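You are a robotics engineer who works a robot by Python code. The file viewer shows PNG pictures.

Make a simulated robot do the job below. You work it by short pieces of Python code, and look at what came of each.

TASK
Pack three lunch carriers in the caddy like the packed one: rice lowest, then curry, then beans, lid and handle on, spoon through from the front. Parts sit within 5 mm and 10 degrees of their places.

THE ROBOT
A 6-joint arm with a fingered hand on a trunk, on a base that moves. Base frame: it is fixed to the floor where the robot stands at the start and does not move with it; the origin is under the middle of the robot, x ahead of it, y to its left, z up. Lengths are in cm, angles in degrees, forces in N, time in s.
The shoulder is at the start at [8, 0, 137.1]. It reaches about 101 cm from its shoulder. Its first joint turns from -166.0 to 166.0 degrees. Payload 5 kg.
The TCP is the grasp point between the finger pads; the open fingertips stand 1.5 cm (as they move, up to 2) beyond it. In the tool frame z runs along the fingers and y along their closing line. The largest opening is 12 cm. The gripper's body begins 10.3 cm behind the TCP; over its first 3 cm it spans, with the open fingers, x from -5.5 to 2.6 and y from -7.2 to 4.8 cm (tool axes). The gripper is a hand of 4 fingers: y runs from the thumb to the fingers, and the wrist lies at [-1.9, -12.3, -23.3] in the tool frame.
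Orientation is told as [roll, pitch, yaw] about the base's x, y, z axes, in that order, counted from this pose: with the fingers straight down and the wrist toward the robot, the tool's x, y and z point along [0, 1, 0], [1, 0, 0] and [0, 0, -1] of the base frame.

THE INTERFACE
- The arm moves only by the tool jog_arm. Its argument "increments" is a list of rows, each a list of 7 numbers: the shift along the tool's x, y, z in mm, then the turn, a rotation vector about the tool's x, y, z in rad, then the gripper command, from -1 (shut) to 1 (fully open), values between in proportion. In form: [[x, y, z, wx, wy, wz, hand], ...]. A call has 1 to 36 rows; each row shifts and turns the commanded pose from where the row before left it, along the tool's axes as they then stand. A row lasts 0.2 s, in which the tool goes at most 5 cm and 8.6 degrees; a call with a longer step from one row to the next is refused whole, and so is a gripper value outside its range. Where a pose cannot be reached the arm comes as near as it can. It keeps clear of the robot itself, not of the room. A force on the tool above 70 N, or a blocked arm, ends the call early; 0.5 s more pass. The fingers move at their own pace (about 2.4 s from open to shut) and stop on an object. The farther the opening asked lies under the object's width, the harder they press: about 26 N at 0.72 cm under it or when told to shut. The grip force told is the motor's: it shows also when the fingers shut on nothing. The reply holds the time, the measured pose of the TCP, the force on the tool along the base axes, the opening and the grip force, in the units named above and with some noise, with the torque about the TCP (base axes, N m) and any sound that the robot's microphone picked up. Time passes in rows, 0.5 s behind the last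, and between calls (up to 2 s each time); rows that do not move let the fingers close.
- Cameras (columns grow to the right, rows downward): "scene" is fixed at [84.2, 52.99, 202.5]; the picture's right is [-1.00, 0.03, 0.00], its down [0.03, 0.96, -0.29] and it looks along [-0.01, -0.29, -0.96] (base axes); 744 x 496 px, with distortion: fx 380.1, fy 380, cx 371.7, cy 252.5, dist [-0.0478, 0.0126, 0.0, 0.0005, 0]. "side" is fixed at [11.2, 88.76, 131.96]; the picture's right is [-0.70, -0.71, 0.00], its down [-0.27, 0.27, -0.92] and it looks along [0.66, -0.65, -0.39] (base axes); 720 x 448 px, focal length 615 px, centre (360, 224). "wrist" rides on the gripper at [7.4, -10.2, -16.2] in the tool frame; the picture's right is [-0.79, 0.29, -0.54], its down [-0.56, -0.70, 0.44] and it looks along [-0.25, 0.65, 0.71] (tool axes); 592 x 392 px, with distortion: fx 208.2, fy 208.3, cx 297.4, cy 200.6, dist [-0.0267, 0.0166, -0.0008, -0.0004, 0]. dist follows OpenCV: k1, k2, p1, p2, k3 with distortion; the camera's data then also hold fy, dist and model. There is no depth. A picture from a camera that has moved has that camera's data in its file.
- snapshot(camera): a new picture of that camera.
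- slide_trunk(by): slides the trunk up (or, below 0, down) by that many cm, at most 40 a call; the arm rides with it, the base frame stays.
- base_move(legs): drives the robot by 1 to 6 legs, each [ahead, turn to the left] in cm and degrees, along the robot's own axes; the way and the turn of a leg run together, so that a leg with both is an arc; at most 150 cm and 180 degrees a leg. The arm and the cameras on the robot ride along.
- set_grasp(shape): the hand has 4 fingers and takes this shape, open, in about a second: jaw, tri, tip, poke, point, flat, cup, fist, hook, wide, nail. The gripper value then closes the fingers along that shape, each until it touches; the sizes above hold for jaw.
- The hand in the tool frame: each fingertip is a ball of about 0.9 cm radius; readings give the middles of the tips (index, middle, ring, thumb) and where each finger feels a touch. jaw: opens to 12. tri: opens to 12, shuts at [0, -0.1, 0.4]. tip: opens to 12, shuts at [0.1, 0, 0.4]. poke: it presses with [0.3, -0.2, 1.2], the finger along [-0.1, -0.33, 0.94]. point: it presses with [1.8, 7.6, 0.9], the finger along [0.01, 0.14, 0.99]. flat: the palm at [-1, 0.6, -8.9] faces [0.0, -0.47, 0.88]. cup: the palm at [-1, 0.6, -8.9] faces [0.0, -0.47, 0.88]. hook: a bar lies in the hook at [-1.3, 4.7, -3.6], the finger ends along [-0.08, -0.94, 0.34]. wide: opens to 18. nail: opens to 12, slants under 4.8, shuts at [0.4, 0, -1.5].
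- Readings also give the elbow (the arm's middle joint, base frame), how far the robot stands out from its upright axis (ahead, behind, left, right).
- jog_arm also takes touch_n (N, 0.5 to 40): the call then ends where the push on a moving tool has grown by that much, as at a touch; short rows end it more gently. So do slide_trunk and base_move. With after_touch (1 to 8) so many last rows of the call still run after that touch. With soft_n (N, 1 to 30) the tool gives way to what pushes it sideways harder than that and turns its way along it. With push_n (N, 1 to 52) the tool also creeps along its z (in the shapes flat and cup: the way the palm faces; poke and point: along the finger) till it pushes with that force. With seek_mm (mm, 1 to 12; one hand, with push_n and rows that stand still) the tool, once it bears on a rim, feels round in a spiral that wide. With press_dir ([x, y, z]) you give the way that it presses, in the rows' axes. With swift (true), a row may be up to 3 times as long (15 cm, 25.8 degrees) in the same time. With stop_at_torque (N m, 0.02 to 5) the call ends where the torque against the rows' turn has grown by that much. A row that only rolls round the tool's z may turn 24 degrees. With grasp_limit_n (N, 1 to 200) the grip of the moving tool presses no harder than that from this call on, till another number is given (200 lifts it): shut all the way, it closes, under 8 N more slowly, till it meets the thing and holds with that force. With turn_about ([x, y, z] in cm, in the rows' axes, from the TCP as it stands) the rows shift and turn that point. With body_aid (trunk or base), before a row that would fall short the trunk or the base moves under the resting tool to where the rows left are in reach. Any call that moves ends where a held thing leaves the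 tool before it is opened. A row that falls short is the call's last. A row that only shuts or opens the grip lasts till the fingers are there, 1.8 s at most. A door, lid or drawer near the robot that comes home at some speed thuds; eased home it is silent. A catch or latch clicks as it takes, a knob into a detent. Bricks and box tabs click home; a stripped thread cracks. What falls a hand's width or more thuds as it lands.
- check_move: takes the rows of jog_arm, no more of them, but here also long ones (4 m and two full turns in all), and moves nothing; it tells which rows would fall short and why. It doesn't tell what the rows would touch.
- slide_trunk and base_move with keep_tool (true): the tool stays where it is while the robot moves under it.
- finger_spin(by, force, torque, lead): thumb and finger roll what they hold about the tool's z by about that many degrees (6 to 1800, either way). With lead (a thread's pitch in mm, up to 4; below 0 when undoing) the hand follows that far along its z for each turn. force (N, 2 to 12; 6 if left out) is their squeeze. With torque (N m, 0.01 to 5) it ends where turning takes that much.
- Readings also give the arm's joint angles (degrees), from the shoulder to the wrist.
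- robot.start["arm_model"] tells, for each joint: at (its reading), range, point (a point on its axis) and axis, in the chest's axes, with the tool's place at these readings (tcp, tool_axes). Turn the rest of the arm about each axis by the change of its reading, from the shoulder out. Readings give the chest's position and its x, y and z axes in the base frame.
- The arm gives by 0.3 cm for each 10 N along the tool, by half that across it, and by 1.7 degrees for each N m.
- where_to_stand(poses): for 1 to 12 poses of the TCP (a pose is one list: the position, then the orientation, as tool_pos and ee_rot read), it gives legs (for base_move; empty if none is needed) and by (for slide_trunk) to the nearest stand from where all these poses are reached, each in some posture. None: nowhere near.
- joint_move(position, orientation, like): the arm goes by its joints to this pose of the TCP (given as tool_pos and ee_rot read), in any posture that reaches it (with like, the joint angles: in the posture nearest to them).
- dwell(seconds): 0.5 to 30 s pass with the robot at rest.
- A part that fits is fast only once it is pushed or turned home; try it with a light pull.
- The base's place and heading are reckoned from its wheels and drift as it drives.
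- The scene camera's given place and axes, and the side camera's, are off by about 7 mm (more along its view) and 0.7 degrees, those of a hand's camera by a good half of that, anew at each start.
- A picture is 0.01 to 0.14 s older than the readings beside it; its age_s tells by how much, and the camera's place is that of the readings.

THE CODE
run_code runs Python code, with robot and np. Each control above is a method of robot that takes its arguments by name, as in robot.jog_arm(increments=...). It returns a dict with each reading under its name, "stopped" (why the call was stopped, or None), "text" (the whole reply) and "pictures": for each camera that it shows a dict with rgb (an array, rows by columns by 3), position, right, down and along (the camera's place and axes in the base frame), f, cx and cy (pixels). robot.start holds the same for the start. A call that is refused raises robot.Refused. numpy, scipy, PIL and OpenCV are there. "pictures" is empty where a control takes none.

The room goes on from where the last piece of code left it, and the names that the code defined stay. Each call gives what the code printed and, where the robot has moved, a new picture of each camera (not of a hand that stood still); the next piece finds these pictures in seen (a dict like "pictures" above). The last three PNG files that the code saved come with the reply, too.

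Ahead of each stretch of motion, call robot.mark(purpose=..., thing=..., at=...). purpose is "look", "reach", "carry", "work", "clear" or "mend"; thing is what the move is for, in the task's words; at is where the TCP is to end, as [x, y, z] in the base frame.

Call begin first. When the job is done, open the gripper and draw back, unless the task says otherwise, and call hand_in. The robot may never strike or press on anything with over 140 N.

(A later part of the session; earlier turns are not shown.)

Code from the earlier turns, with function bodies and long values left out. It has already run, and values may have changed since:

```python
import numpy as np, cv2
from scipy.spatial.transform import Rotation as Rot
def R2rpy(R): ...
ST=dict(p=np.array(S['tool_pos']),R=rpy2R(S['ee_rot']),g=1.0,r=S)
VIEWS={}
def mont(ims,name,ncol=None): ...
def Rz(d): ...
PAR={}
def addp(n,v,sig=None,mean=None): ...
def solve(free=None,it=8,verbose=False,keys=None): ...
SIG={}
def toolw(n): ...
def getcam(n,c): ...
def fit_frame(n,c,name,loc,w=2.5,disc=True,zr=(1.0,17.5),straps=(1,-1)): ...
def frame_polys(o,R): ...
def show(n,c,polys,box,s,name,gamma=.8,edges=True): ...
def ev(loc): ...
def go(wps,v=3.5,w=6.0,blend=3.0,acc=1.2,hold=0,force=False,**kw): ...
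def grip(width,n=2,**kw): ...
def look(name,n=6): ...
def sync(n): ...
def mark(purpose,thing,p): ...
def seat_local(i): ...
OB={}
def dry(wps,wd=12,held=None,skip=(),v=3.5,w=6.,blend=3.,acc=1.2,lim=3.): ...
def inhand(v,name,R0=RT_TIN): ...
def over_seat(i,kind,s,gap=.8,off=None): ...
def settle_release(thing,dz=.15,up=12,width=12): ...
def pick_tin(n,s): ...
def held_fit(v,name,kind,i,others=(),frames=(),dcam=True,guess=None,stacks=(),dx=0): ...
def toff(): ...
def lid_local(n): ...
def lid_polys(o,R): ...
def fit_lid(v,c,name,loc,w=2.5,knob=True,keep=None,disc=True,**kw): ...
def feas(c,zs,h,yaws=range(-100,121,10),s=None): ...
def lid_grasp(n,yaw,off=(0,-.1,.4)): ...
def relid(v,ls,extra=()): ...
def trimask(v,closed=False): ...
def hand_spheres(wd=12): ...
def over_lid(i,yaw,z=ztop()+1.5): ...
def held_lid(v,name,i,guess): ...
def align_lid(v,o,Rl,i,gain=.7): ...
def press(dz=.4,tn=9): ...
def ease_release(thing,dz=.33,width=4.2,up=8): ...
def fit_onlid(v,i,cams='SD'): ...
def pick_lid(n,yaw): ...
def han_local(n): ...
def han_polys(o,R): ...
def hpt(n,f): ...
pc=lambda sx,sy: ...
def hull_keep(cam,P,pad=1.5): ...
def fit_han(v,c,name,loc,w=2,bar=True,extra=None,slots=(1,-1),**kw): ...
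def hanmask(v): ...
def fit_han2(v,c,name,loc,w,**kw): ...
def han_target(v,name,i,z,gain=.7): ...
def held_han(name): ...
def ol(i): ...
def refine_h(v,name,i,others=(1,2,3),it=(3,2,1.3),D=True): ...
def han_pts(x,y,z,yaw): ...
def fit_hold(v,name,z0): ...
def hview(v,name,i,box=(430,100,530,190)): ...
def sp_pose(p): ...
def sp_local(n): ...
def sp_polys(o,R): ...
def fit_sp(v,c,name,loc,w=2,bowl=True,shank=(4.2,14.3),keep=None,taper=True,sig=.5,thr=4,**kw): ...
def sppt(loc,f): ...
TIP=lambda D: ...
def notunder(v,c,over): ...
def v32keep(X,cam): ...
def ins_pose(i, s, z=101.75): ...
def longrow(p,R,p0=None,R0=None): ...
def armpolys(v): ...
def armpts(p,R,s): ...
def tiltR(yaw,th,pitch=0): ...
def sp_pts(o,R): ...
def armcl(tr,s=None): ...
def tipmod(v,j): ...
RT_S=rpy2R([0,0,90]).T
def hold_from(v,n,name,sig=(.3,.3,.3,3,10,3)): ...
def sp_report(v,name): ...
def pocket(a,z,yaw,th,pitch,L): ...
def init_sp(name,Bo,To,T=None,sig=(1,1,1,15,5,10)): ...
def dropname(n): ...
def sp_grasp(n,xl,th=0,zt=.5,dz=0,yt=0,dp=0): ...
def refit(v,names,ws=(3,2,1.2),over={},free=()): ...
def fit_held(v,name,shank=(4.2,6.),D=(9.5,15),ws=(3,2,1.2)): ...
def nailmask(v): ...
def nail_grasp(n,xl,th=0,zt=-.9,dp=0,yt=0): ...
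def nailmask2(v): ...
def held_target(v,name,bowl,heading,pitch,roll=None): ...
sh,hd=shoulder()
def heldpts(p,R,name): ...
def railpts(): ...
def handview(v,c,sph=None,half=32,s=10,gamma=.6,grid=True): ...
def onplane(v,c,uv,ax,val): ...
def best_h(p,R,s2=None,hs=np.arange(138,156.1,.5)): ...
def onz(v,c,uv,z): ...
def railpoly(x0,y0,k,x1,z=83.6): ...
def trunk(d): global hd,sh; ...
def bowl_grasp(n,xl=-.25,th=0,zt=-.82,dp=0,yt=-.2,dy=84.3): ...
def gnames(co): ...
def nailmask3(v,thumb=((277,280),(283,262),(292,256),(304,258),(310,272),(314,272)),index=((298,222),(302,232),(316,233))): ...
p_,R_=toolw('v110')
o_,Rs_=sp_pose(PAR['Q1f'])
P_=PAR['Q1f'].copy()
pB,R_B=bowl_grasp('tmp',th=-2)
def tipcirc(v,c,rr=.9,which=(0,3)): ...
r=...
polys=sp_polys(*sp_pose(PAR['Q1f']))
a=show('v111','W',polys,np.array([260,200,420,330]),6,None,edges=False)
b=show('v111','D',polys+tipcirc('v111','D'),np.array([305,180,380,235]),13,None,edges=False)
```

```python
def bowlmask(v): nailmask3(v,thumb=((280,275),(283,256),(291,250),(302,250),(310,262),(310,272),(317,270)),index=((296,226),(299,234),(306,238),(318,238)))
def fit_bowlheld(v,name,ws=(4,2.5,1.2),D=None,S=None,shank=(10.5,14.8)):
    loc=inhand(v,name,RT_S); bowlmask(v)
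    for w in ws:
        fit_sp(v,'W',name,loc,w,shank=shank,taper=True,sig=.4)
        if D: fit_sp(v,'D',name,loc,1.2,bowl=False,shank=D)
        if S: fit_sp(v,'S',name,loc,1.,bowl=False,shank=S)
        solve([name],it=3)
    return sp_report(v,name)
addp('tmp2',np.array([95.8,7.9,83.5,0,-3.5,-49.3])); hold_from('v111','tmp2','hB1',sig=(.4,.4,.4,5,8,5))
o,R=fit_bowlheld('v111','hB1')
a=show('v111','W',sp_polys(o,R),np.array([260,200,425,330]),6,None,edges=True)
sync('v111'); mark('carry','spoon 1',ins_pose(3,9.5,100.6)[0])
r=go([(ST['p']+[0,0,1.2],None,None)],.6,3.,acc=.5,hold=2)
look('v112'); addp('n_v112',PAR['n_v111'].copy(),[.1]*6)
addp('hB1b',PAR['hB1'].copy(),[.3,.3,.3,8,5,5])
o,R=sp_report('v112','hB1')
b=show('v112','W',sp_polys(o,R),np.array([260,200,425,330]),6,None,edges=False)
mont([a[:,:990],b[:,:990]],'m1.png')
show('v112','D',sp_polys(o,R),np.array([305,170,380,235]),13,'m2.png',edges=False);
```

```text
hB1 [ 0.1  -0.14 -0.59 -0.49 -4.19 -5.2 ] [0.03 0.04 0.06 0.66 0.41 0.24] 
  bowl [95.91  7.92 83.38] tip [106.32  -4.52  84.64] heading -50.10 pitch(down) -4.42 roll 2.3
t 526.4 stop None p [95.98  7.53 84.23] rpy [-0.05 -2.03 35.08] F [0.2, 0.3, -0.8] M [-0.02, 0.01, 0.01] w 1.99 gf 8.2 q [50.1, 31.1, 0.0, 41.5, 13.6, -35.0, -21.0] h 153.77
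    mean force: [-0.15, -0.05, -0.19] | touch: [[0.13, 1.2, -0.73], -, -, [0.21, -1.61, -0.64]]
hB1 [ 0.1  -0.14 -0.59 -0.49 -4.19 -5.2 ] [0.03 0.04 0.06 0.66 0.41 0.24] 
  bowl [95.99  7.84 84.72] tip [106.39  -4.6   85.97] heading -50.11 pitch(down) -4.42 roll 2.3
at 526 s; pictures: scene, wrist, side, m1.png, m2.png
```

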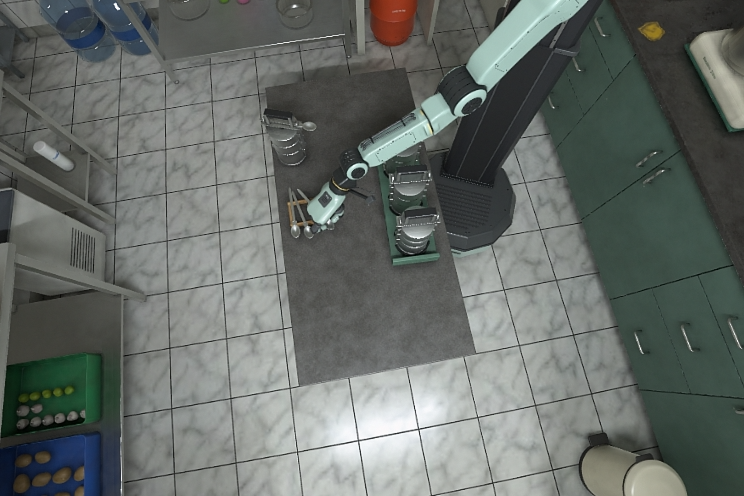

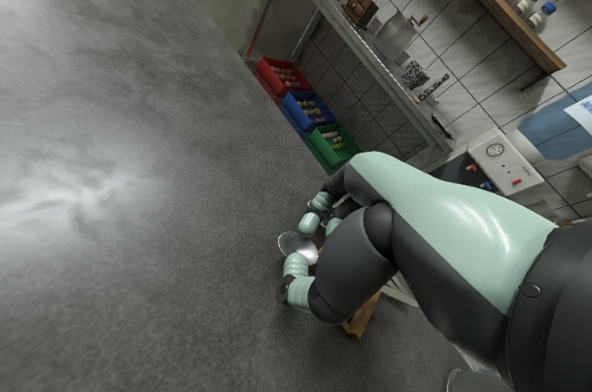

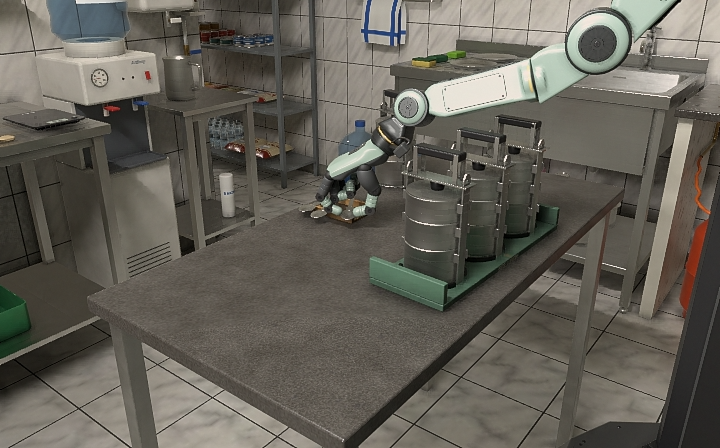

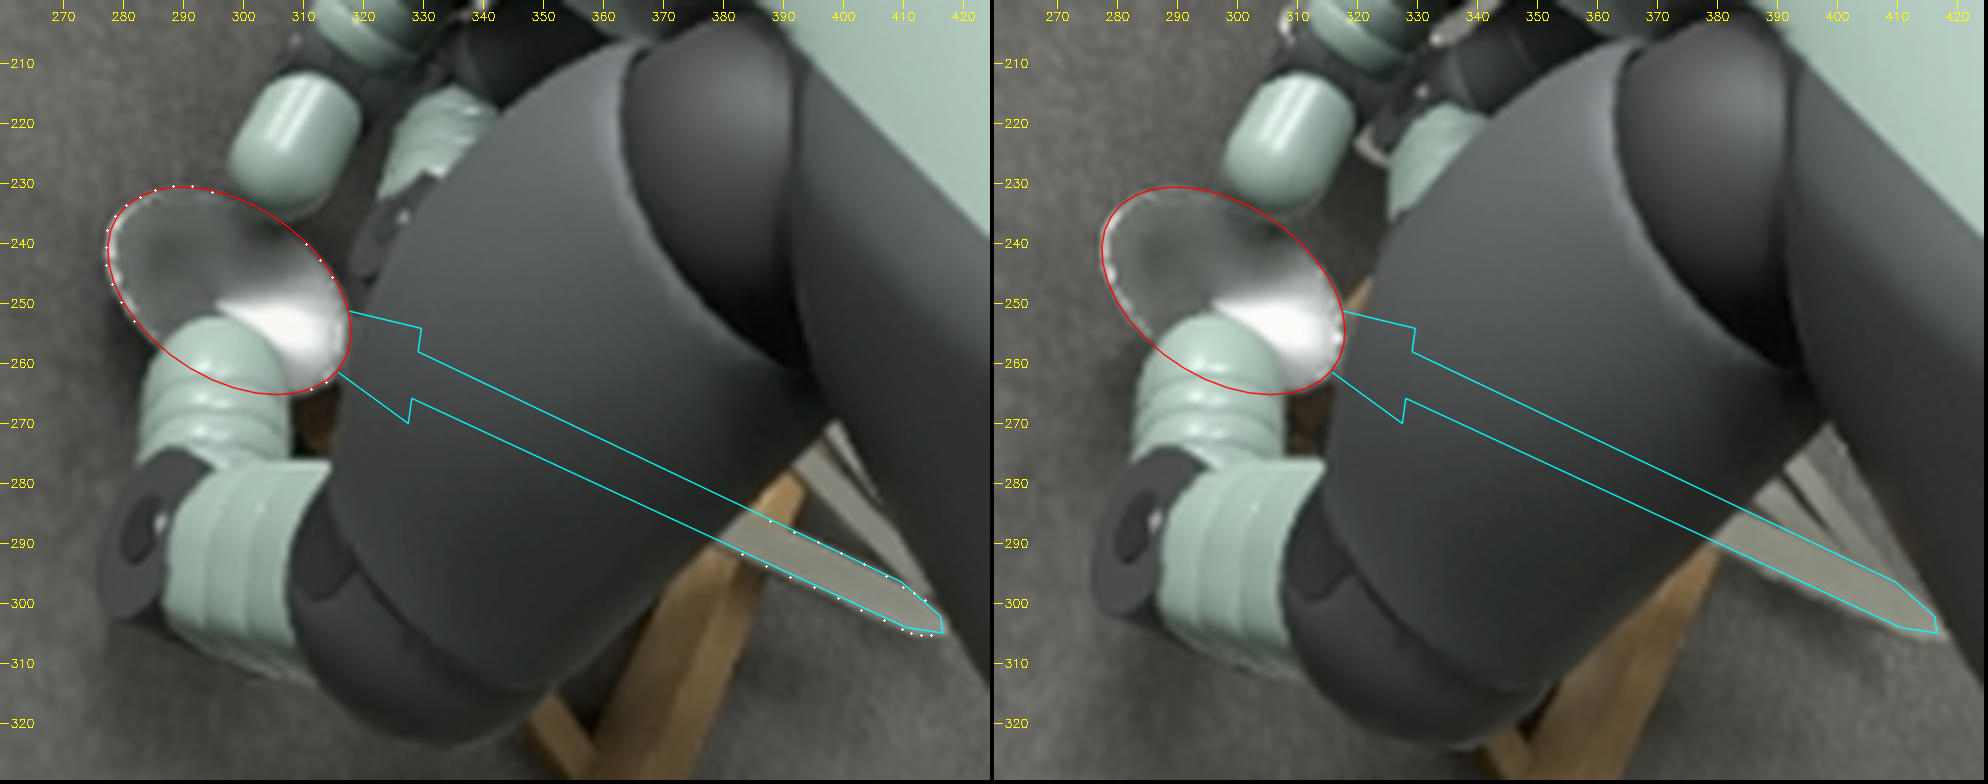

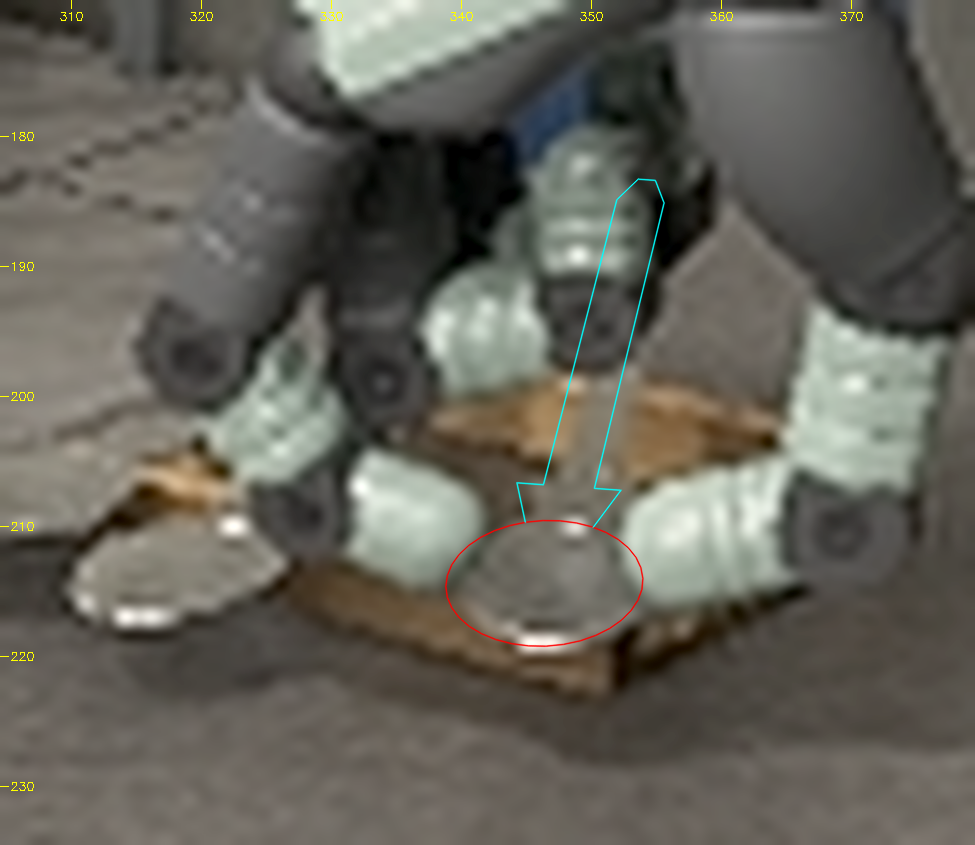

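```python
print(list(OB))
def ins_target(i,name,dep,z=101.33,lat=0,roll=0,pitch=0,dh=0):
    """dep: how far the tip is past the front strap's outer face"""
    g=PAR[f'G{i}']; h=g[2]; u=np.array([np.cos(np.radians(h)),np.sin(np.radians(h)),0]); n=np.array([-u[1],u[0],0])
    tip=np.r_[g[:2],z]+u*(dep-5.52)+n*lat; Rs=sp_pose(np.r_[0,0,0,roll,pitch,h+dh])[1]
    return held_target(None,name,tip-Rs[:,0]*PAR['SP'][9],h+dh,pitch,roll)
sync('v112')
for i in (3,1,2):
  for roll in (0,-6):
    for dep in (-2.5,12.7):
        p,R=ins_target(i,'hB1',dep,roll=roll)
        print(i,roll,dep,p,R2rpy(R),[(h,)+tuple(np.round(armpts(p,R,np.r_[sh[:2],h])[1:],0)) for h in (153.77,156)],robot.check_move(increments=[longrow(p,R)])['text'][:150].replace('\n',' | '))
```

```text
['G1', 'G2', 'packed', 'walls', 'S1', 'G3', 'S3', 'S2', 'h1', 'h2', 'h3', 'rack', 'P2', 'P3']
3 0 -2.5 [ 44.58  11.61 100.74] [ 4.16  0.68 89.17] [(153.77, np.float64(40.0), np.float64(84.0)), (156, np.float64(41.0), np.float64(80.0))] every row is in reach | fingertips at the last pose, as now bent (base frame): [[44.3, 12.7, 102.3], [46.1, 10.5, 107.8], [48.4, 10.2, 108.4], [44.3, 8.
3 0 12.7 [ 59.74  12.76 100.74] [ 4.16  0.68 89.17] [(153.77, np.float64(47.0), np.float64(92.0)), (156, np.float64(49.0), np.float64(88.0))] every row is in reach | fingertips at the last pose, as now bent (base frame): [[59.5, 13.5, 102.3], [61.3, 11.3, 107.8], [63.6, 11.0, 108.4], [59.4, 9.
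3 -6 -2.5 [ 44.58  11.55 100.73] [ 3.62  6.66 89.13] [(153.77, np.float64(40.0), np.float64(91.0)), (156, np.float64(42.0), np.float64(87.0))] every row is in reach | fingertips at the last pose, as now bent (base frame): [[44.3, 12.8, 102.0], [46.1, 11.2, 107.8], [48.3, 11.0, 108.4], [44.3, 8.
3 -6 12.7 [ 59.74  12.7  100.73] [ 3.62  6.66 89.13] [(153.77, np.float64(48.0), np.float64(96.0)), (156, np.float64(49.0), np.float64(93.0))] every row is in reach | fingertips at the last pose, as now bent (base frame): [[59.5, 13.6, 102.0], [61.3, 12.0, 107.8], [63.5, 11.7, 108.4], [59.4, 9.
1 0 -2.5 [ 46.98 -15.32 100.74] [ 4.16  0.68 89.27] [(153.77, np.float64(34.0), np.float64(117.0)), (156, np.float64(36.0), np.float64(114.0))] would fall short: row 1 (row 1: joint 5 at its end (1 is at the shoulder); short by 1.4 cm and 1.0 degrees; the last pose is in reach with the trunk m
1 0 12.7 [ 62.13 -14.14 100.74] [ 4.16  0.68 89.27] [(153.77, np.float64(43.0), np.float64(116.0)), (156, np.float64(44.0), np.float64(113.0))] would fall short: row 1 (row 1: joint 5 at its end (1 is at the shoulder); short by 0.8 cm and 1.0 degrees; no clear posture reaches the last pose fro
1 -6 -2.5 [ 46.98 -15.38 100.73] [ 3.62  6.66 89.24] [(153.77, np.float64(33.0), np.float64(113.0)), (156, np.float64(35.0), np.float64(110.0))] every row is in reach | fingertips at the last pose, as now bent (base frame): [[46.0, -14.2, 102.0], [47.8, -15.8, 107.7], [50.1, -16.0, 108.4], [46.0,
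1 -6 12.7 [ 62.13 -14.2  100.73] [ 3.62  6.66 89.24] [(153.77, np.float64(42.0), np.float64(116.0)), (156, np.float64(43.0), np.float64(113.0))] would fall short: row 1 (row 1: joint 5 at its end (1 is at the shoulder); short by 0.8 cm and 1.0 degrees; no clear posture reaches the last pose fro
2 0 -2.5 [ 45.76  -1.38 100.74] [ 4.16  0.68 88.2 ] [(153.77, np.float64(34.0), np.float64(89.0)), (156, np.float64(36.0), np.float64(85.0))] would fall short: row 1 (row 1: the arm would meet the robot's body; short by 11.3 cm and 12.0 degrees; no clear posture reaches the last pose from he
2 0 12.7 [ 60.94  -0.49 100.74] [ 4.16  0.68 88.2 ] [(153.77, np.float64(43.0), np.float64(101.0)), (156, np.float64(45.0), np.float64(98.0))] every row is in reach | fingertips at the last pose, as now bent (base frame): [[60.4, 0.2, 102.2], [62.2, -2.0, 107.7], [64.4, -2.3, 108.4], [60.3, -3.
2 -6 -2.5 [ 45.77  -1.44 100.73] [ 3.62  6.66 88.16] [(153.77, np.float64(34.0), np.float64(93.0)), (156, np.float64(36.0), np.float64(89.0))] would fall short: row 1 (row 1: the arm would meet the robot's body; short by 10.6 cm and 11.0 degrees; no clear posture reaches the last pose from he
2 -6 12.7 [ 60.94  -0.55 100.73] [ 3.62  6.66 88.16] [(153.77, np.float64(43.0), np.float64(104.0)), (156, np.float64(44.0), np.float64(101.0))] every row is in reach | fingertips at the last pose, as now bent (base frame): [[60.4, 0.3, 102.0], [62.1, -1.4, 107.7], [64.4, -1.6, 108.4], [60.3, -3.
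at 526 s; pictures: scene, wrist, side
```

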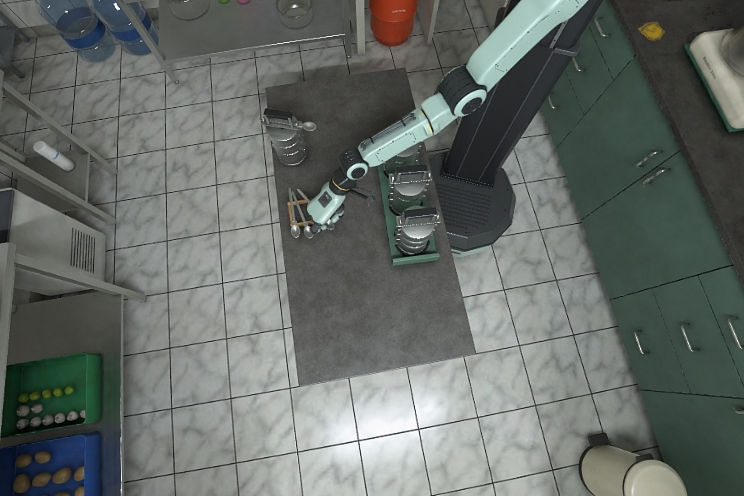

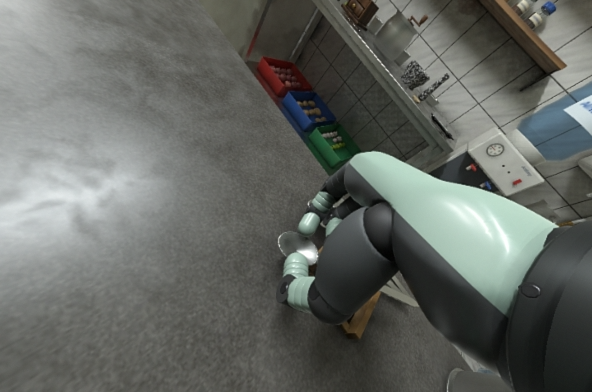

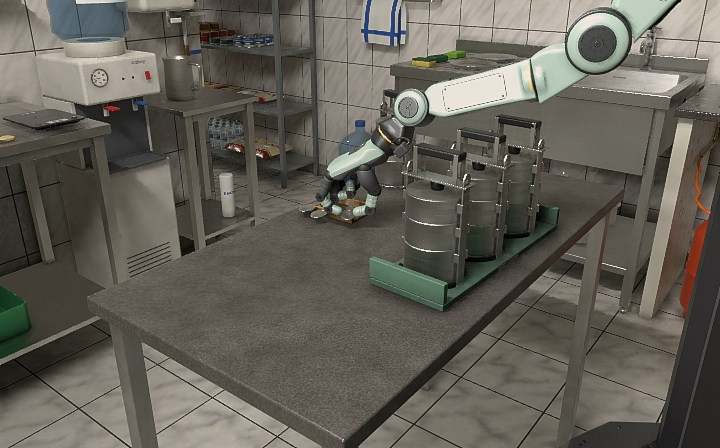

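```python
hand_spheres_tri=hand_spheres
def hand_spheres(wd=2):
    t=wd/2+.9; lo=max(0,wd-2)*.5
    Sx=[('tip',(.35,t,-1.5),1.),('tip',(.25,-t-.2,-1.65),1.05),('fing',(.7,t+2.2,-2.2),1.1),('fing',(1.,t+3.6,-5),1.1),('fing',(1.3,5,-7.5),1.1),
    ('mid',(-1.15,-.3,-6.3),1.),('mid',(-1.15,0,-4.2),1.),('mid',(-1.15,1.5,-4.),1.),('mid',(-1.2,3.1,-4.),1.1),('mid',(-1.3,3.5,-7),1.1),
    ('ring',(-3.3,-.7,-7.2),1.),('ring',(-3.45,-.2,-4.7),1.),('ring',(-3.55,1.3,-4.5),1.),('ring',(-3.7,2.8,-4.4),1.1),('ring',(-4,3.6,-7.8),1.1),
    ('thumb',(.3,-t-2.7,-2.),1.25),('thumb',(.5,-t-3.6,-6.),1.5),('thumb',(.7,-4.2,-8.5),1.7),('thumb',(.8,-3.2,-11.2),1.8)]
    return Sx+[s for s in hand_spheres_tri(12) if s[0] in('palm','flange','cam')]
def heldloc(name): return heldpts(np.zeros(3),np.eye(3),name)[::2]
pA,RA=ins_target(3,'hB1',-2.6)
p0=ST['p'].copy()
wps=[(p0+[-.5,.5,8],tiltR(40,-1,0),None),(np.array([88,11,109.]),tiltR(60,0,2),None),(np.array([68,13,111.]),tiltR(84,0,4),None),(pA+[1.,0,8.],RA,None),(pA,RA,None)]
tr=dry(wps,2,heldloc('hB1'),skip=('rack','P2','P3'),v=3.4,w=5.,blend=4.,acc=.9,lim=3.5); armcl(tr)
```

```text
rows 27 j6 max 105 (row 16) reach max 72.7 al min -9 | {('fore', 'h2'): (2.9, 0), ('tip', 'table'): (3.3, 0), ('thumb', 'table'): (3.4, 0), ('held', 'table'): (2.8, 0), ('held', 'h3'): (1.9, 26), ('held', 'G3'): (2.5, 24)}
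   every row is in reach
   arm over handles 3.2 (row 0) d 35.3..72.7 j6 105
at 526 s; pictures: scene, wrist, side
```

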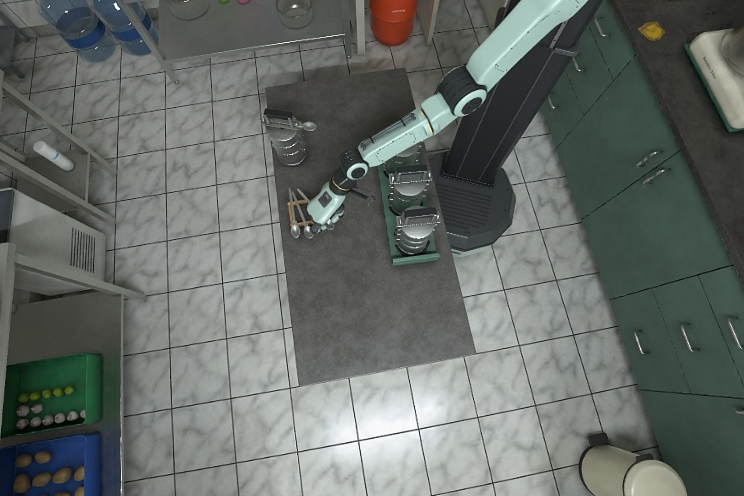

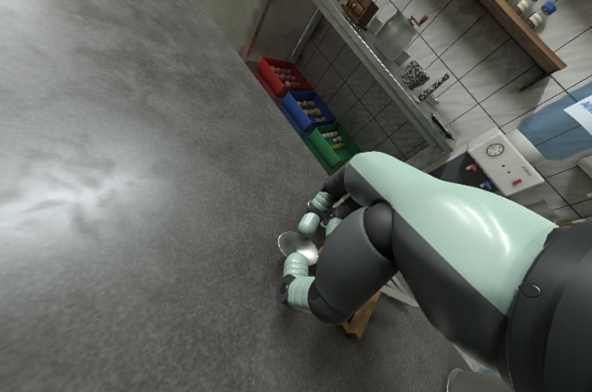

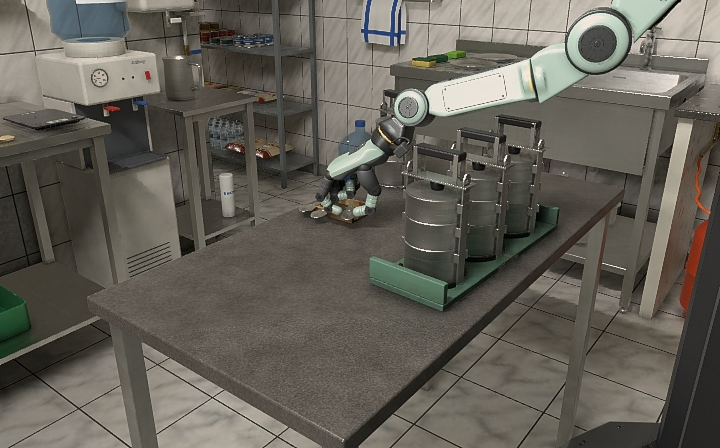

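```python
r=go(wps,3.4,5.,4.,acc=.9,hold=2)
look('v113'); addp('n_v113',np.array([.1,.3,-.05,0,0,-.2]),[.25,.25,.25,.2,.2,.3])
o,R=sp_report('v113','hB1')
def han_on(i,z=100.65): g=PAR[f'G{i}']; return np.r_[g[:2],z],Rz(g[2])
polys=sp_polys(o,R)+frame_polys(*ev(seat_local(3)))[1:]+han_polys(*han_on(3))
show('v113','W',polys,np.array([260,180,500,392]),7,'m1.png',edges=False)
show('v113','D',polys,np.array([400,130,560,260]),10,'m2.png',edges=False);
```

```text
t 532.3 stop None p [ 44.26  11.15 100.91] rpy [ 4.06  0.36 89.42] F [-0.2, 0.3, -0.5] M [0.0, 0.01, 0.01] w 1.92 gf 7.6 q [12.9, -15.6, 0.0, 129.9, 20.2, -83.3, -24.9] h 153.91
    mean force: [0.24, 0.09, -0.48] | touch: [[-0.03, 1.32, -0.65], -, -, [0.23, -1.62, -0.73]]
hB1 [ 0.1  -0.14 -0.59 -0.49 -4.19 -5.2 ] [0.03 0.04 0.06 0.66 0.41 0.24] 
  bowl [ 44.3   11.31 101.45] tip [ 60.53  12.56 101.49] heading 4.40 pitch(down) -0.13 roll 0.3
at 532 s; pictures: scene, wrist, side, m1.png, m2.png
```

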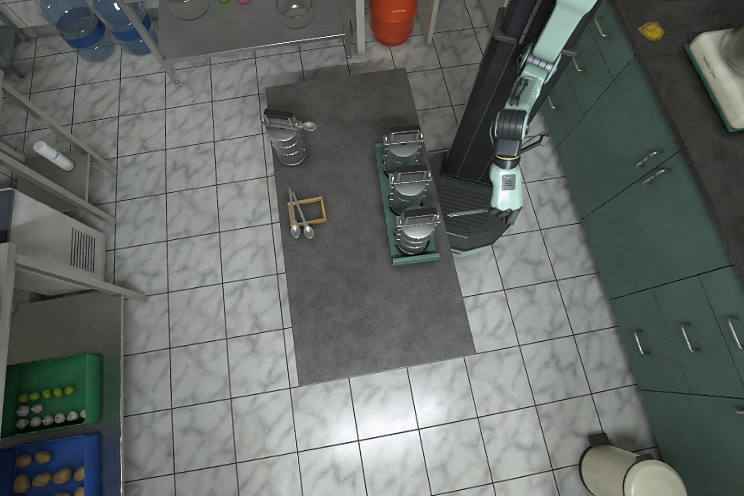

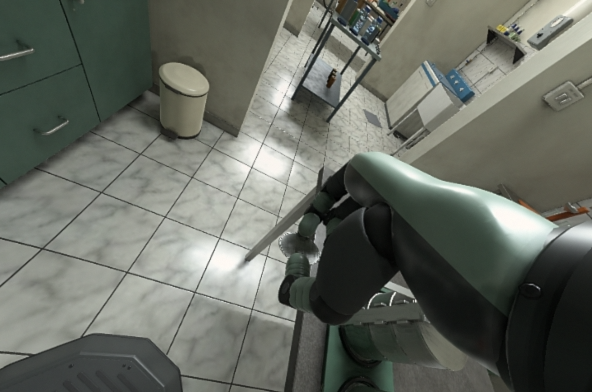

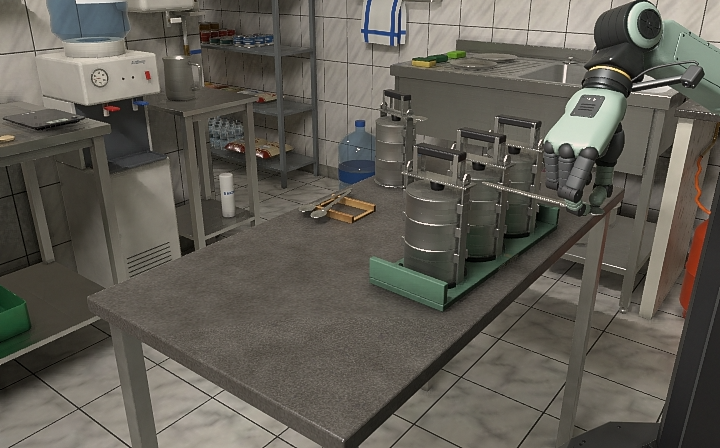

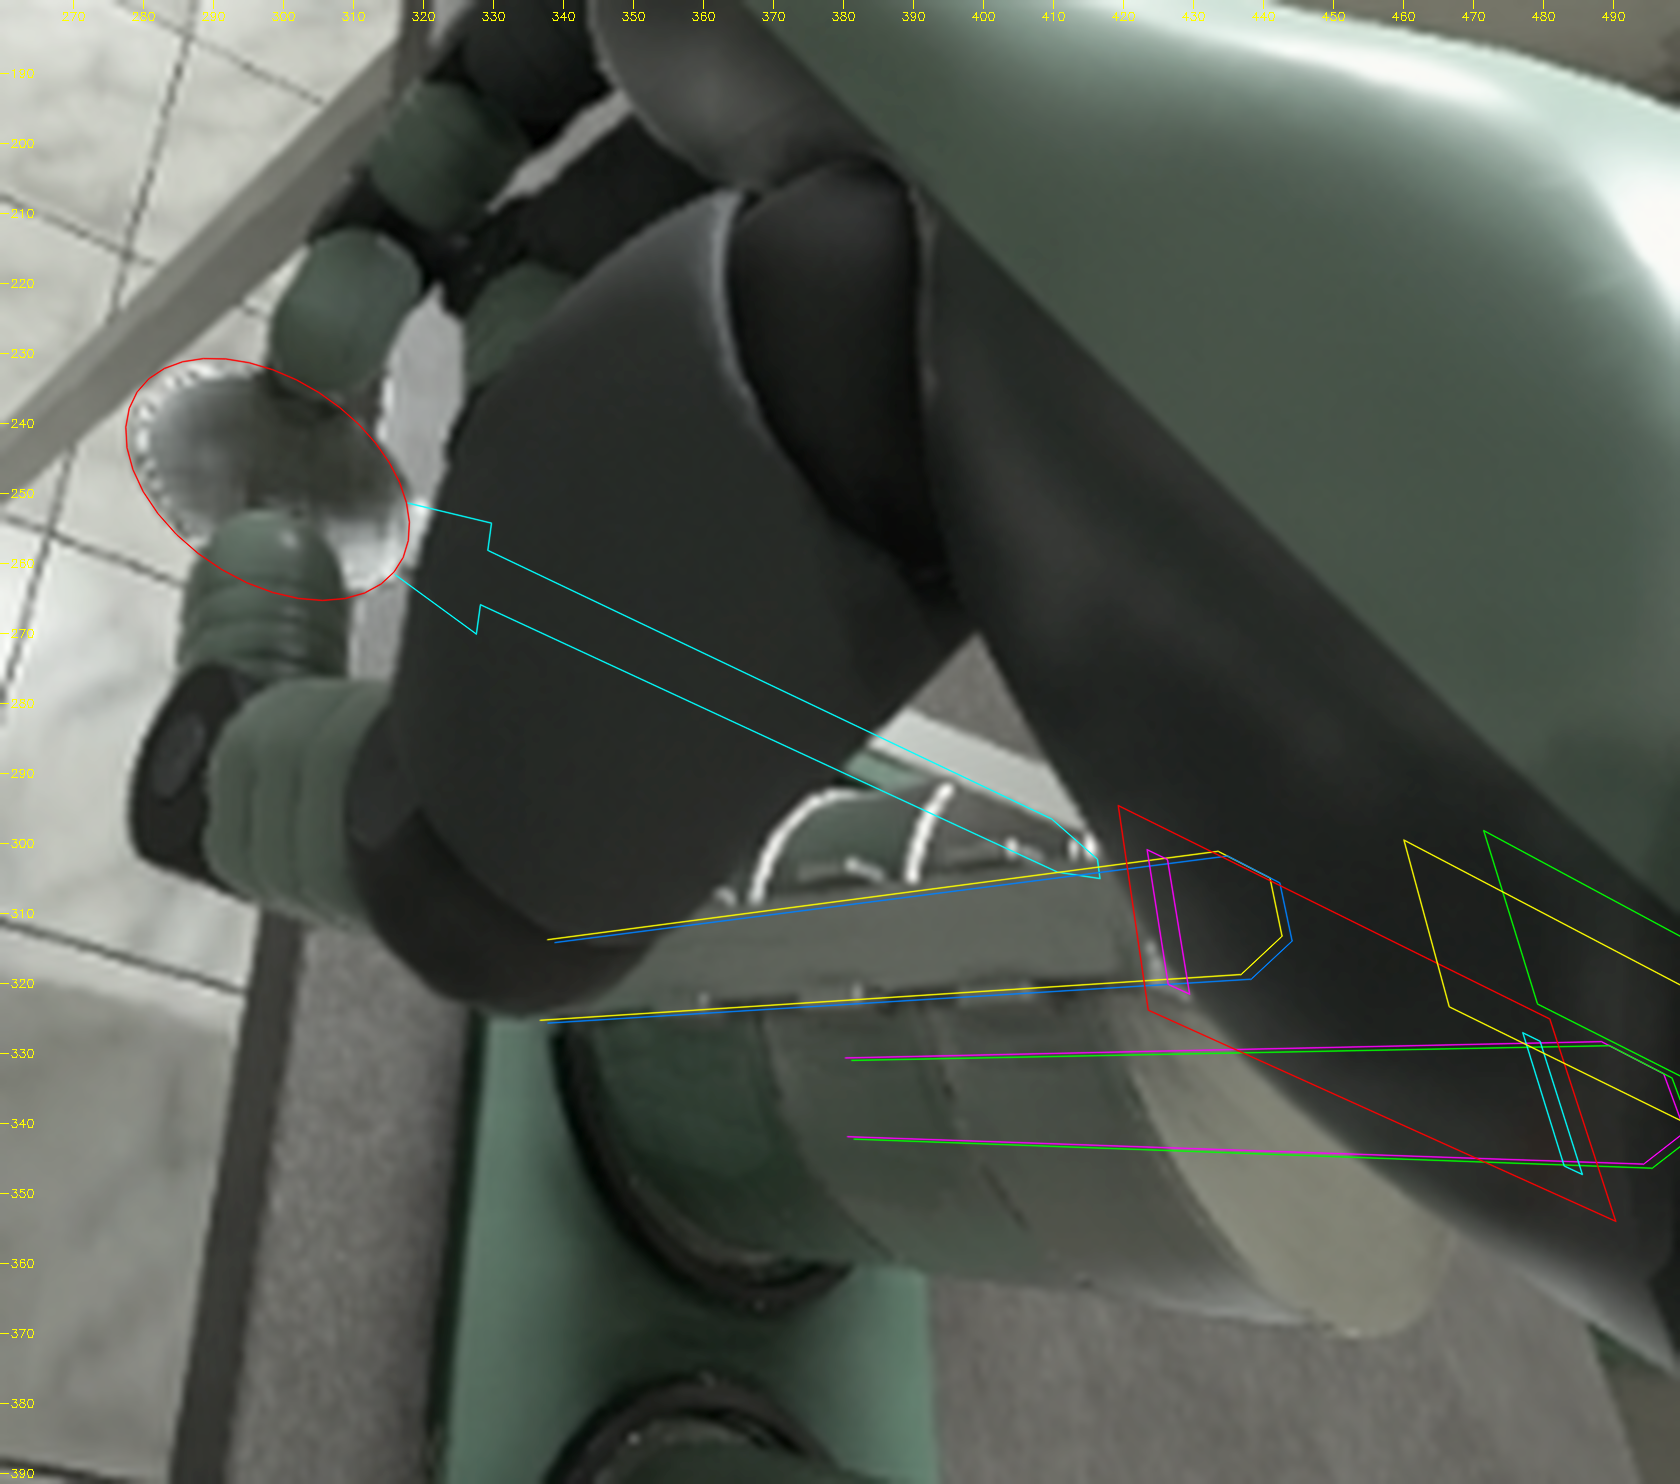

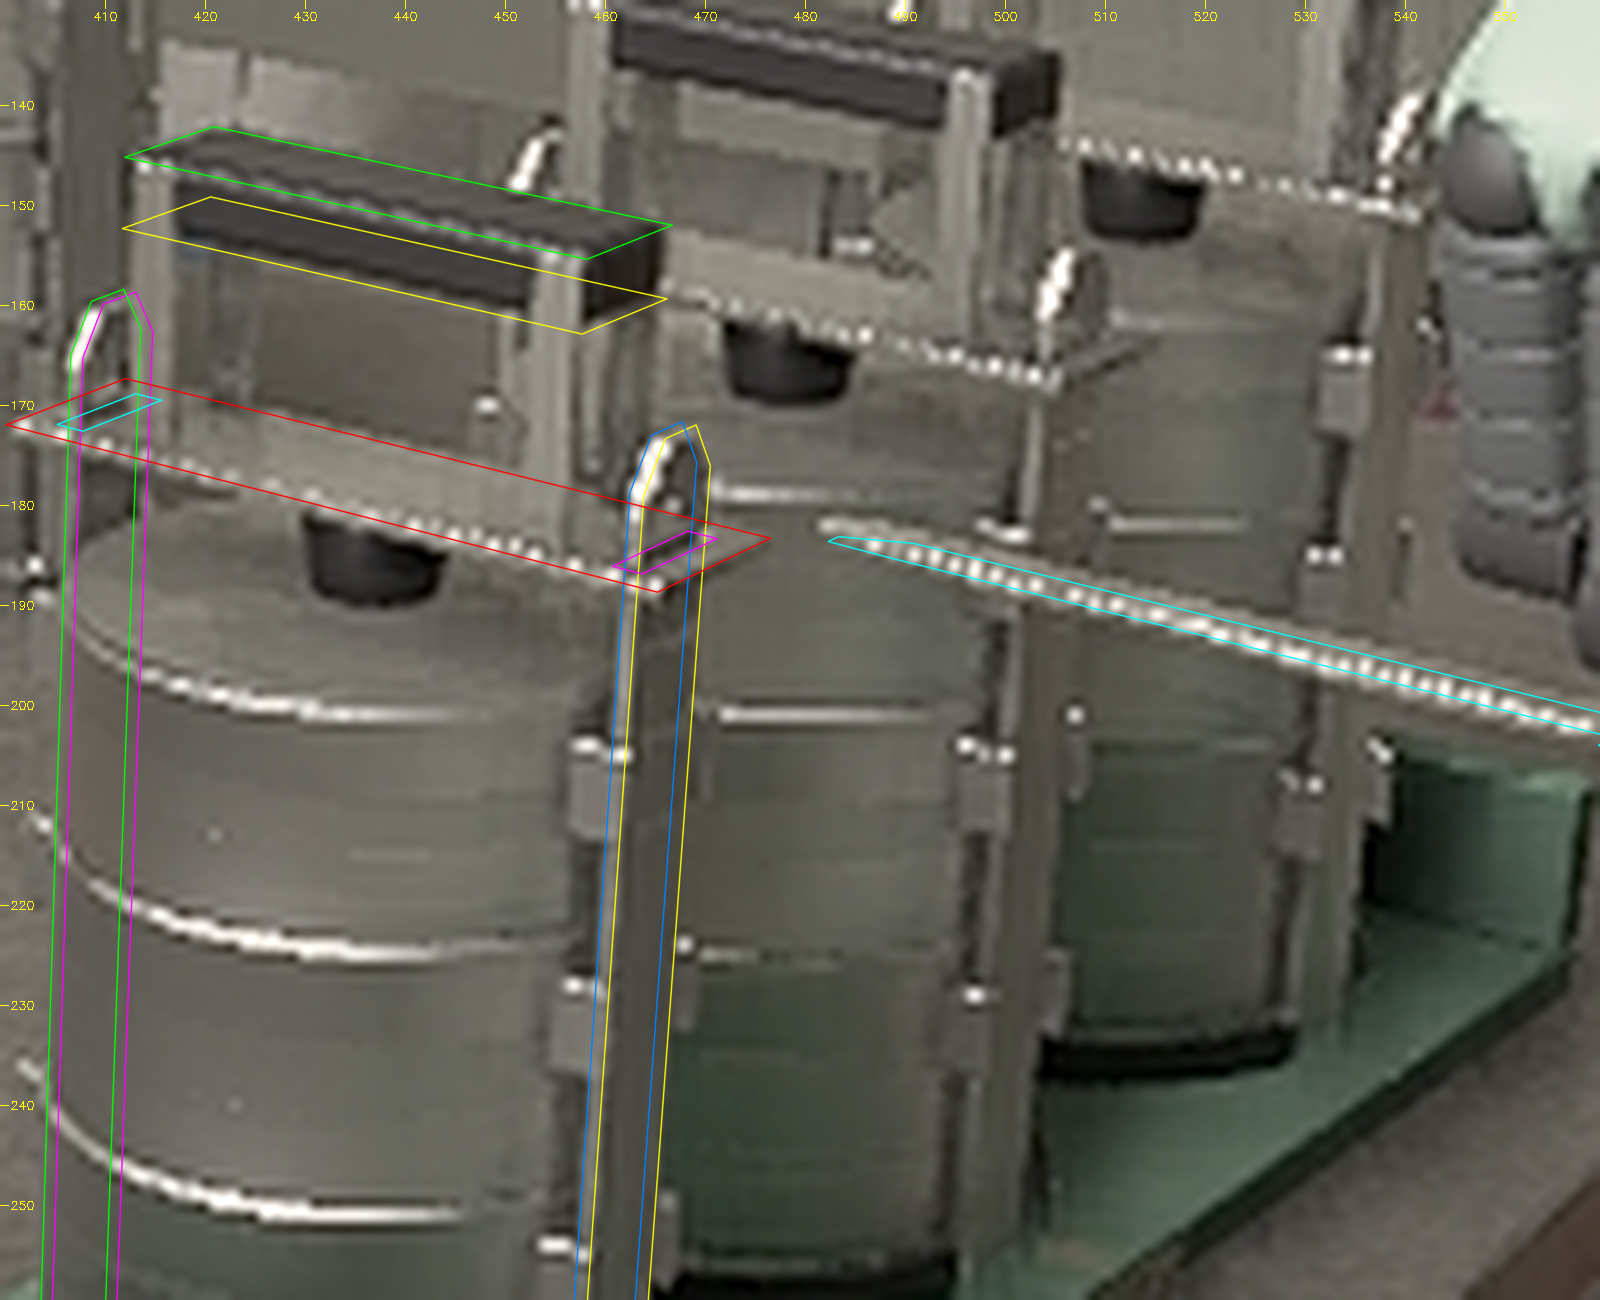

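```python
v='v113'
addp('hB1b',PAR['hB1'].copy(),[.2,.2,.2,5,5,5])
PAR['hB1b'][4]-=1; PAR['hB1b'][5]-=1.5
loc=inhand(v,'hB1b',RT_S); bowlmask(v)
fit_frame(v,'W','G3',seat_local(3),2.5,disc=False,zr=(3,16),straps=(-1,)); solve(['n_'+v],it=3)
for w in (3,2,1.2):
    fit_frame(v,'W','G3',seat_local(3),1.5,disc=False,zr=(3,16),straps=(-1,))
    fit_sp(v,'W','hB1b',loc,w,shank=(10.5,14.5),taper=False,sig=.4)
    fit_sp(v,'S','hB1b',loc,1.2,bowl=False,shank=(5,14.8))
    fit_sp(v,'D','hB1b',loc,1.2,bowl=False,shank=(5,14.8))
    solve(['n_'+v,'hB1b'],it=3)
o,R=sp_report(v,'hB1b'); print(PAR['n_'+v],SIG['n_'+v])
polys=sp_polys(o,R)+frame_polys(*ev(seat_local(3)))[1:]
a=show(v,'W',polys,np.array([270,220,440,335]),6,None,edges=True)
b=show(v,'S',polys,np.array([395,195,505,235]),9,None,edges=True)
c=show(v,'S',[],np.array([395,195,505,235]),9,None,edges=False)
mont([a[:,:990],np.vstack([b,c])[:,:990]],'m1.png')
a=show(v,'D',polys,np.array([455,165,600,220]),13,None,edges=True); b=show(v,'D',[],np.array([455,165,600,220]),13,None,edges=False)
mont([a,b],'m2.png',1)
```

```text
hB1b [ 0.06 -0.09 -0.59  0.29 -5.32 -6.86] [0.04 0.05 0.09 1.35 0.31 0.21] 
  bowl [ 44.57  11.3  101.47] tip [ 60.75  12.99 101.83] heading 5.98 pitch(down) -1.26 roll -0.6
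[ 0.33  0.23 -0.02 -0.08 -0.06 -0.31] [0.18 0.08 0.1  0.17 0.19 0.25]
at 532 s; pictures: m1.png, m2.png
```

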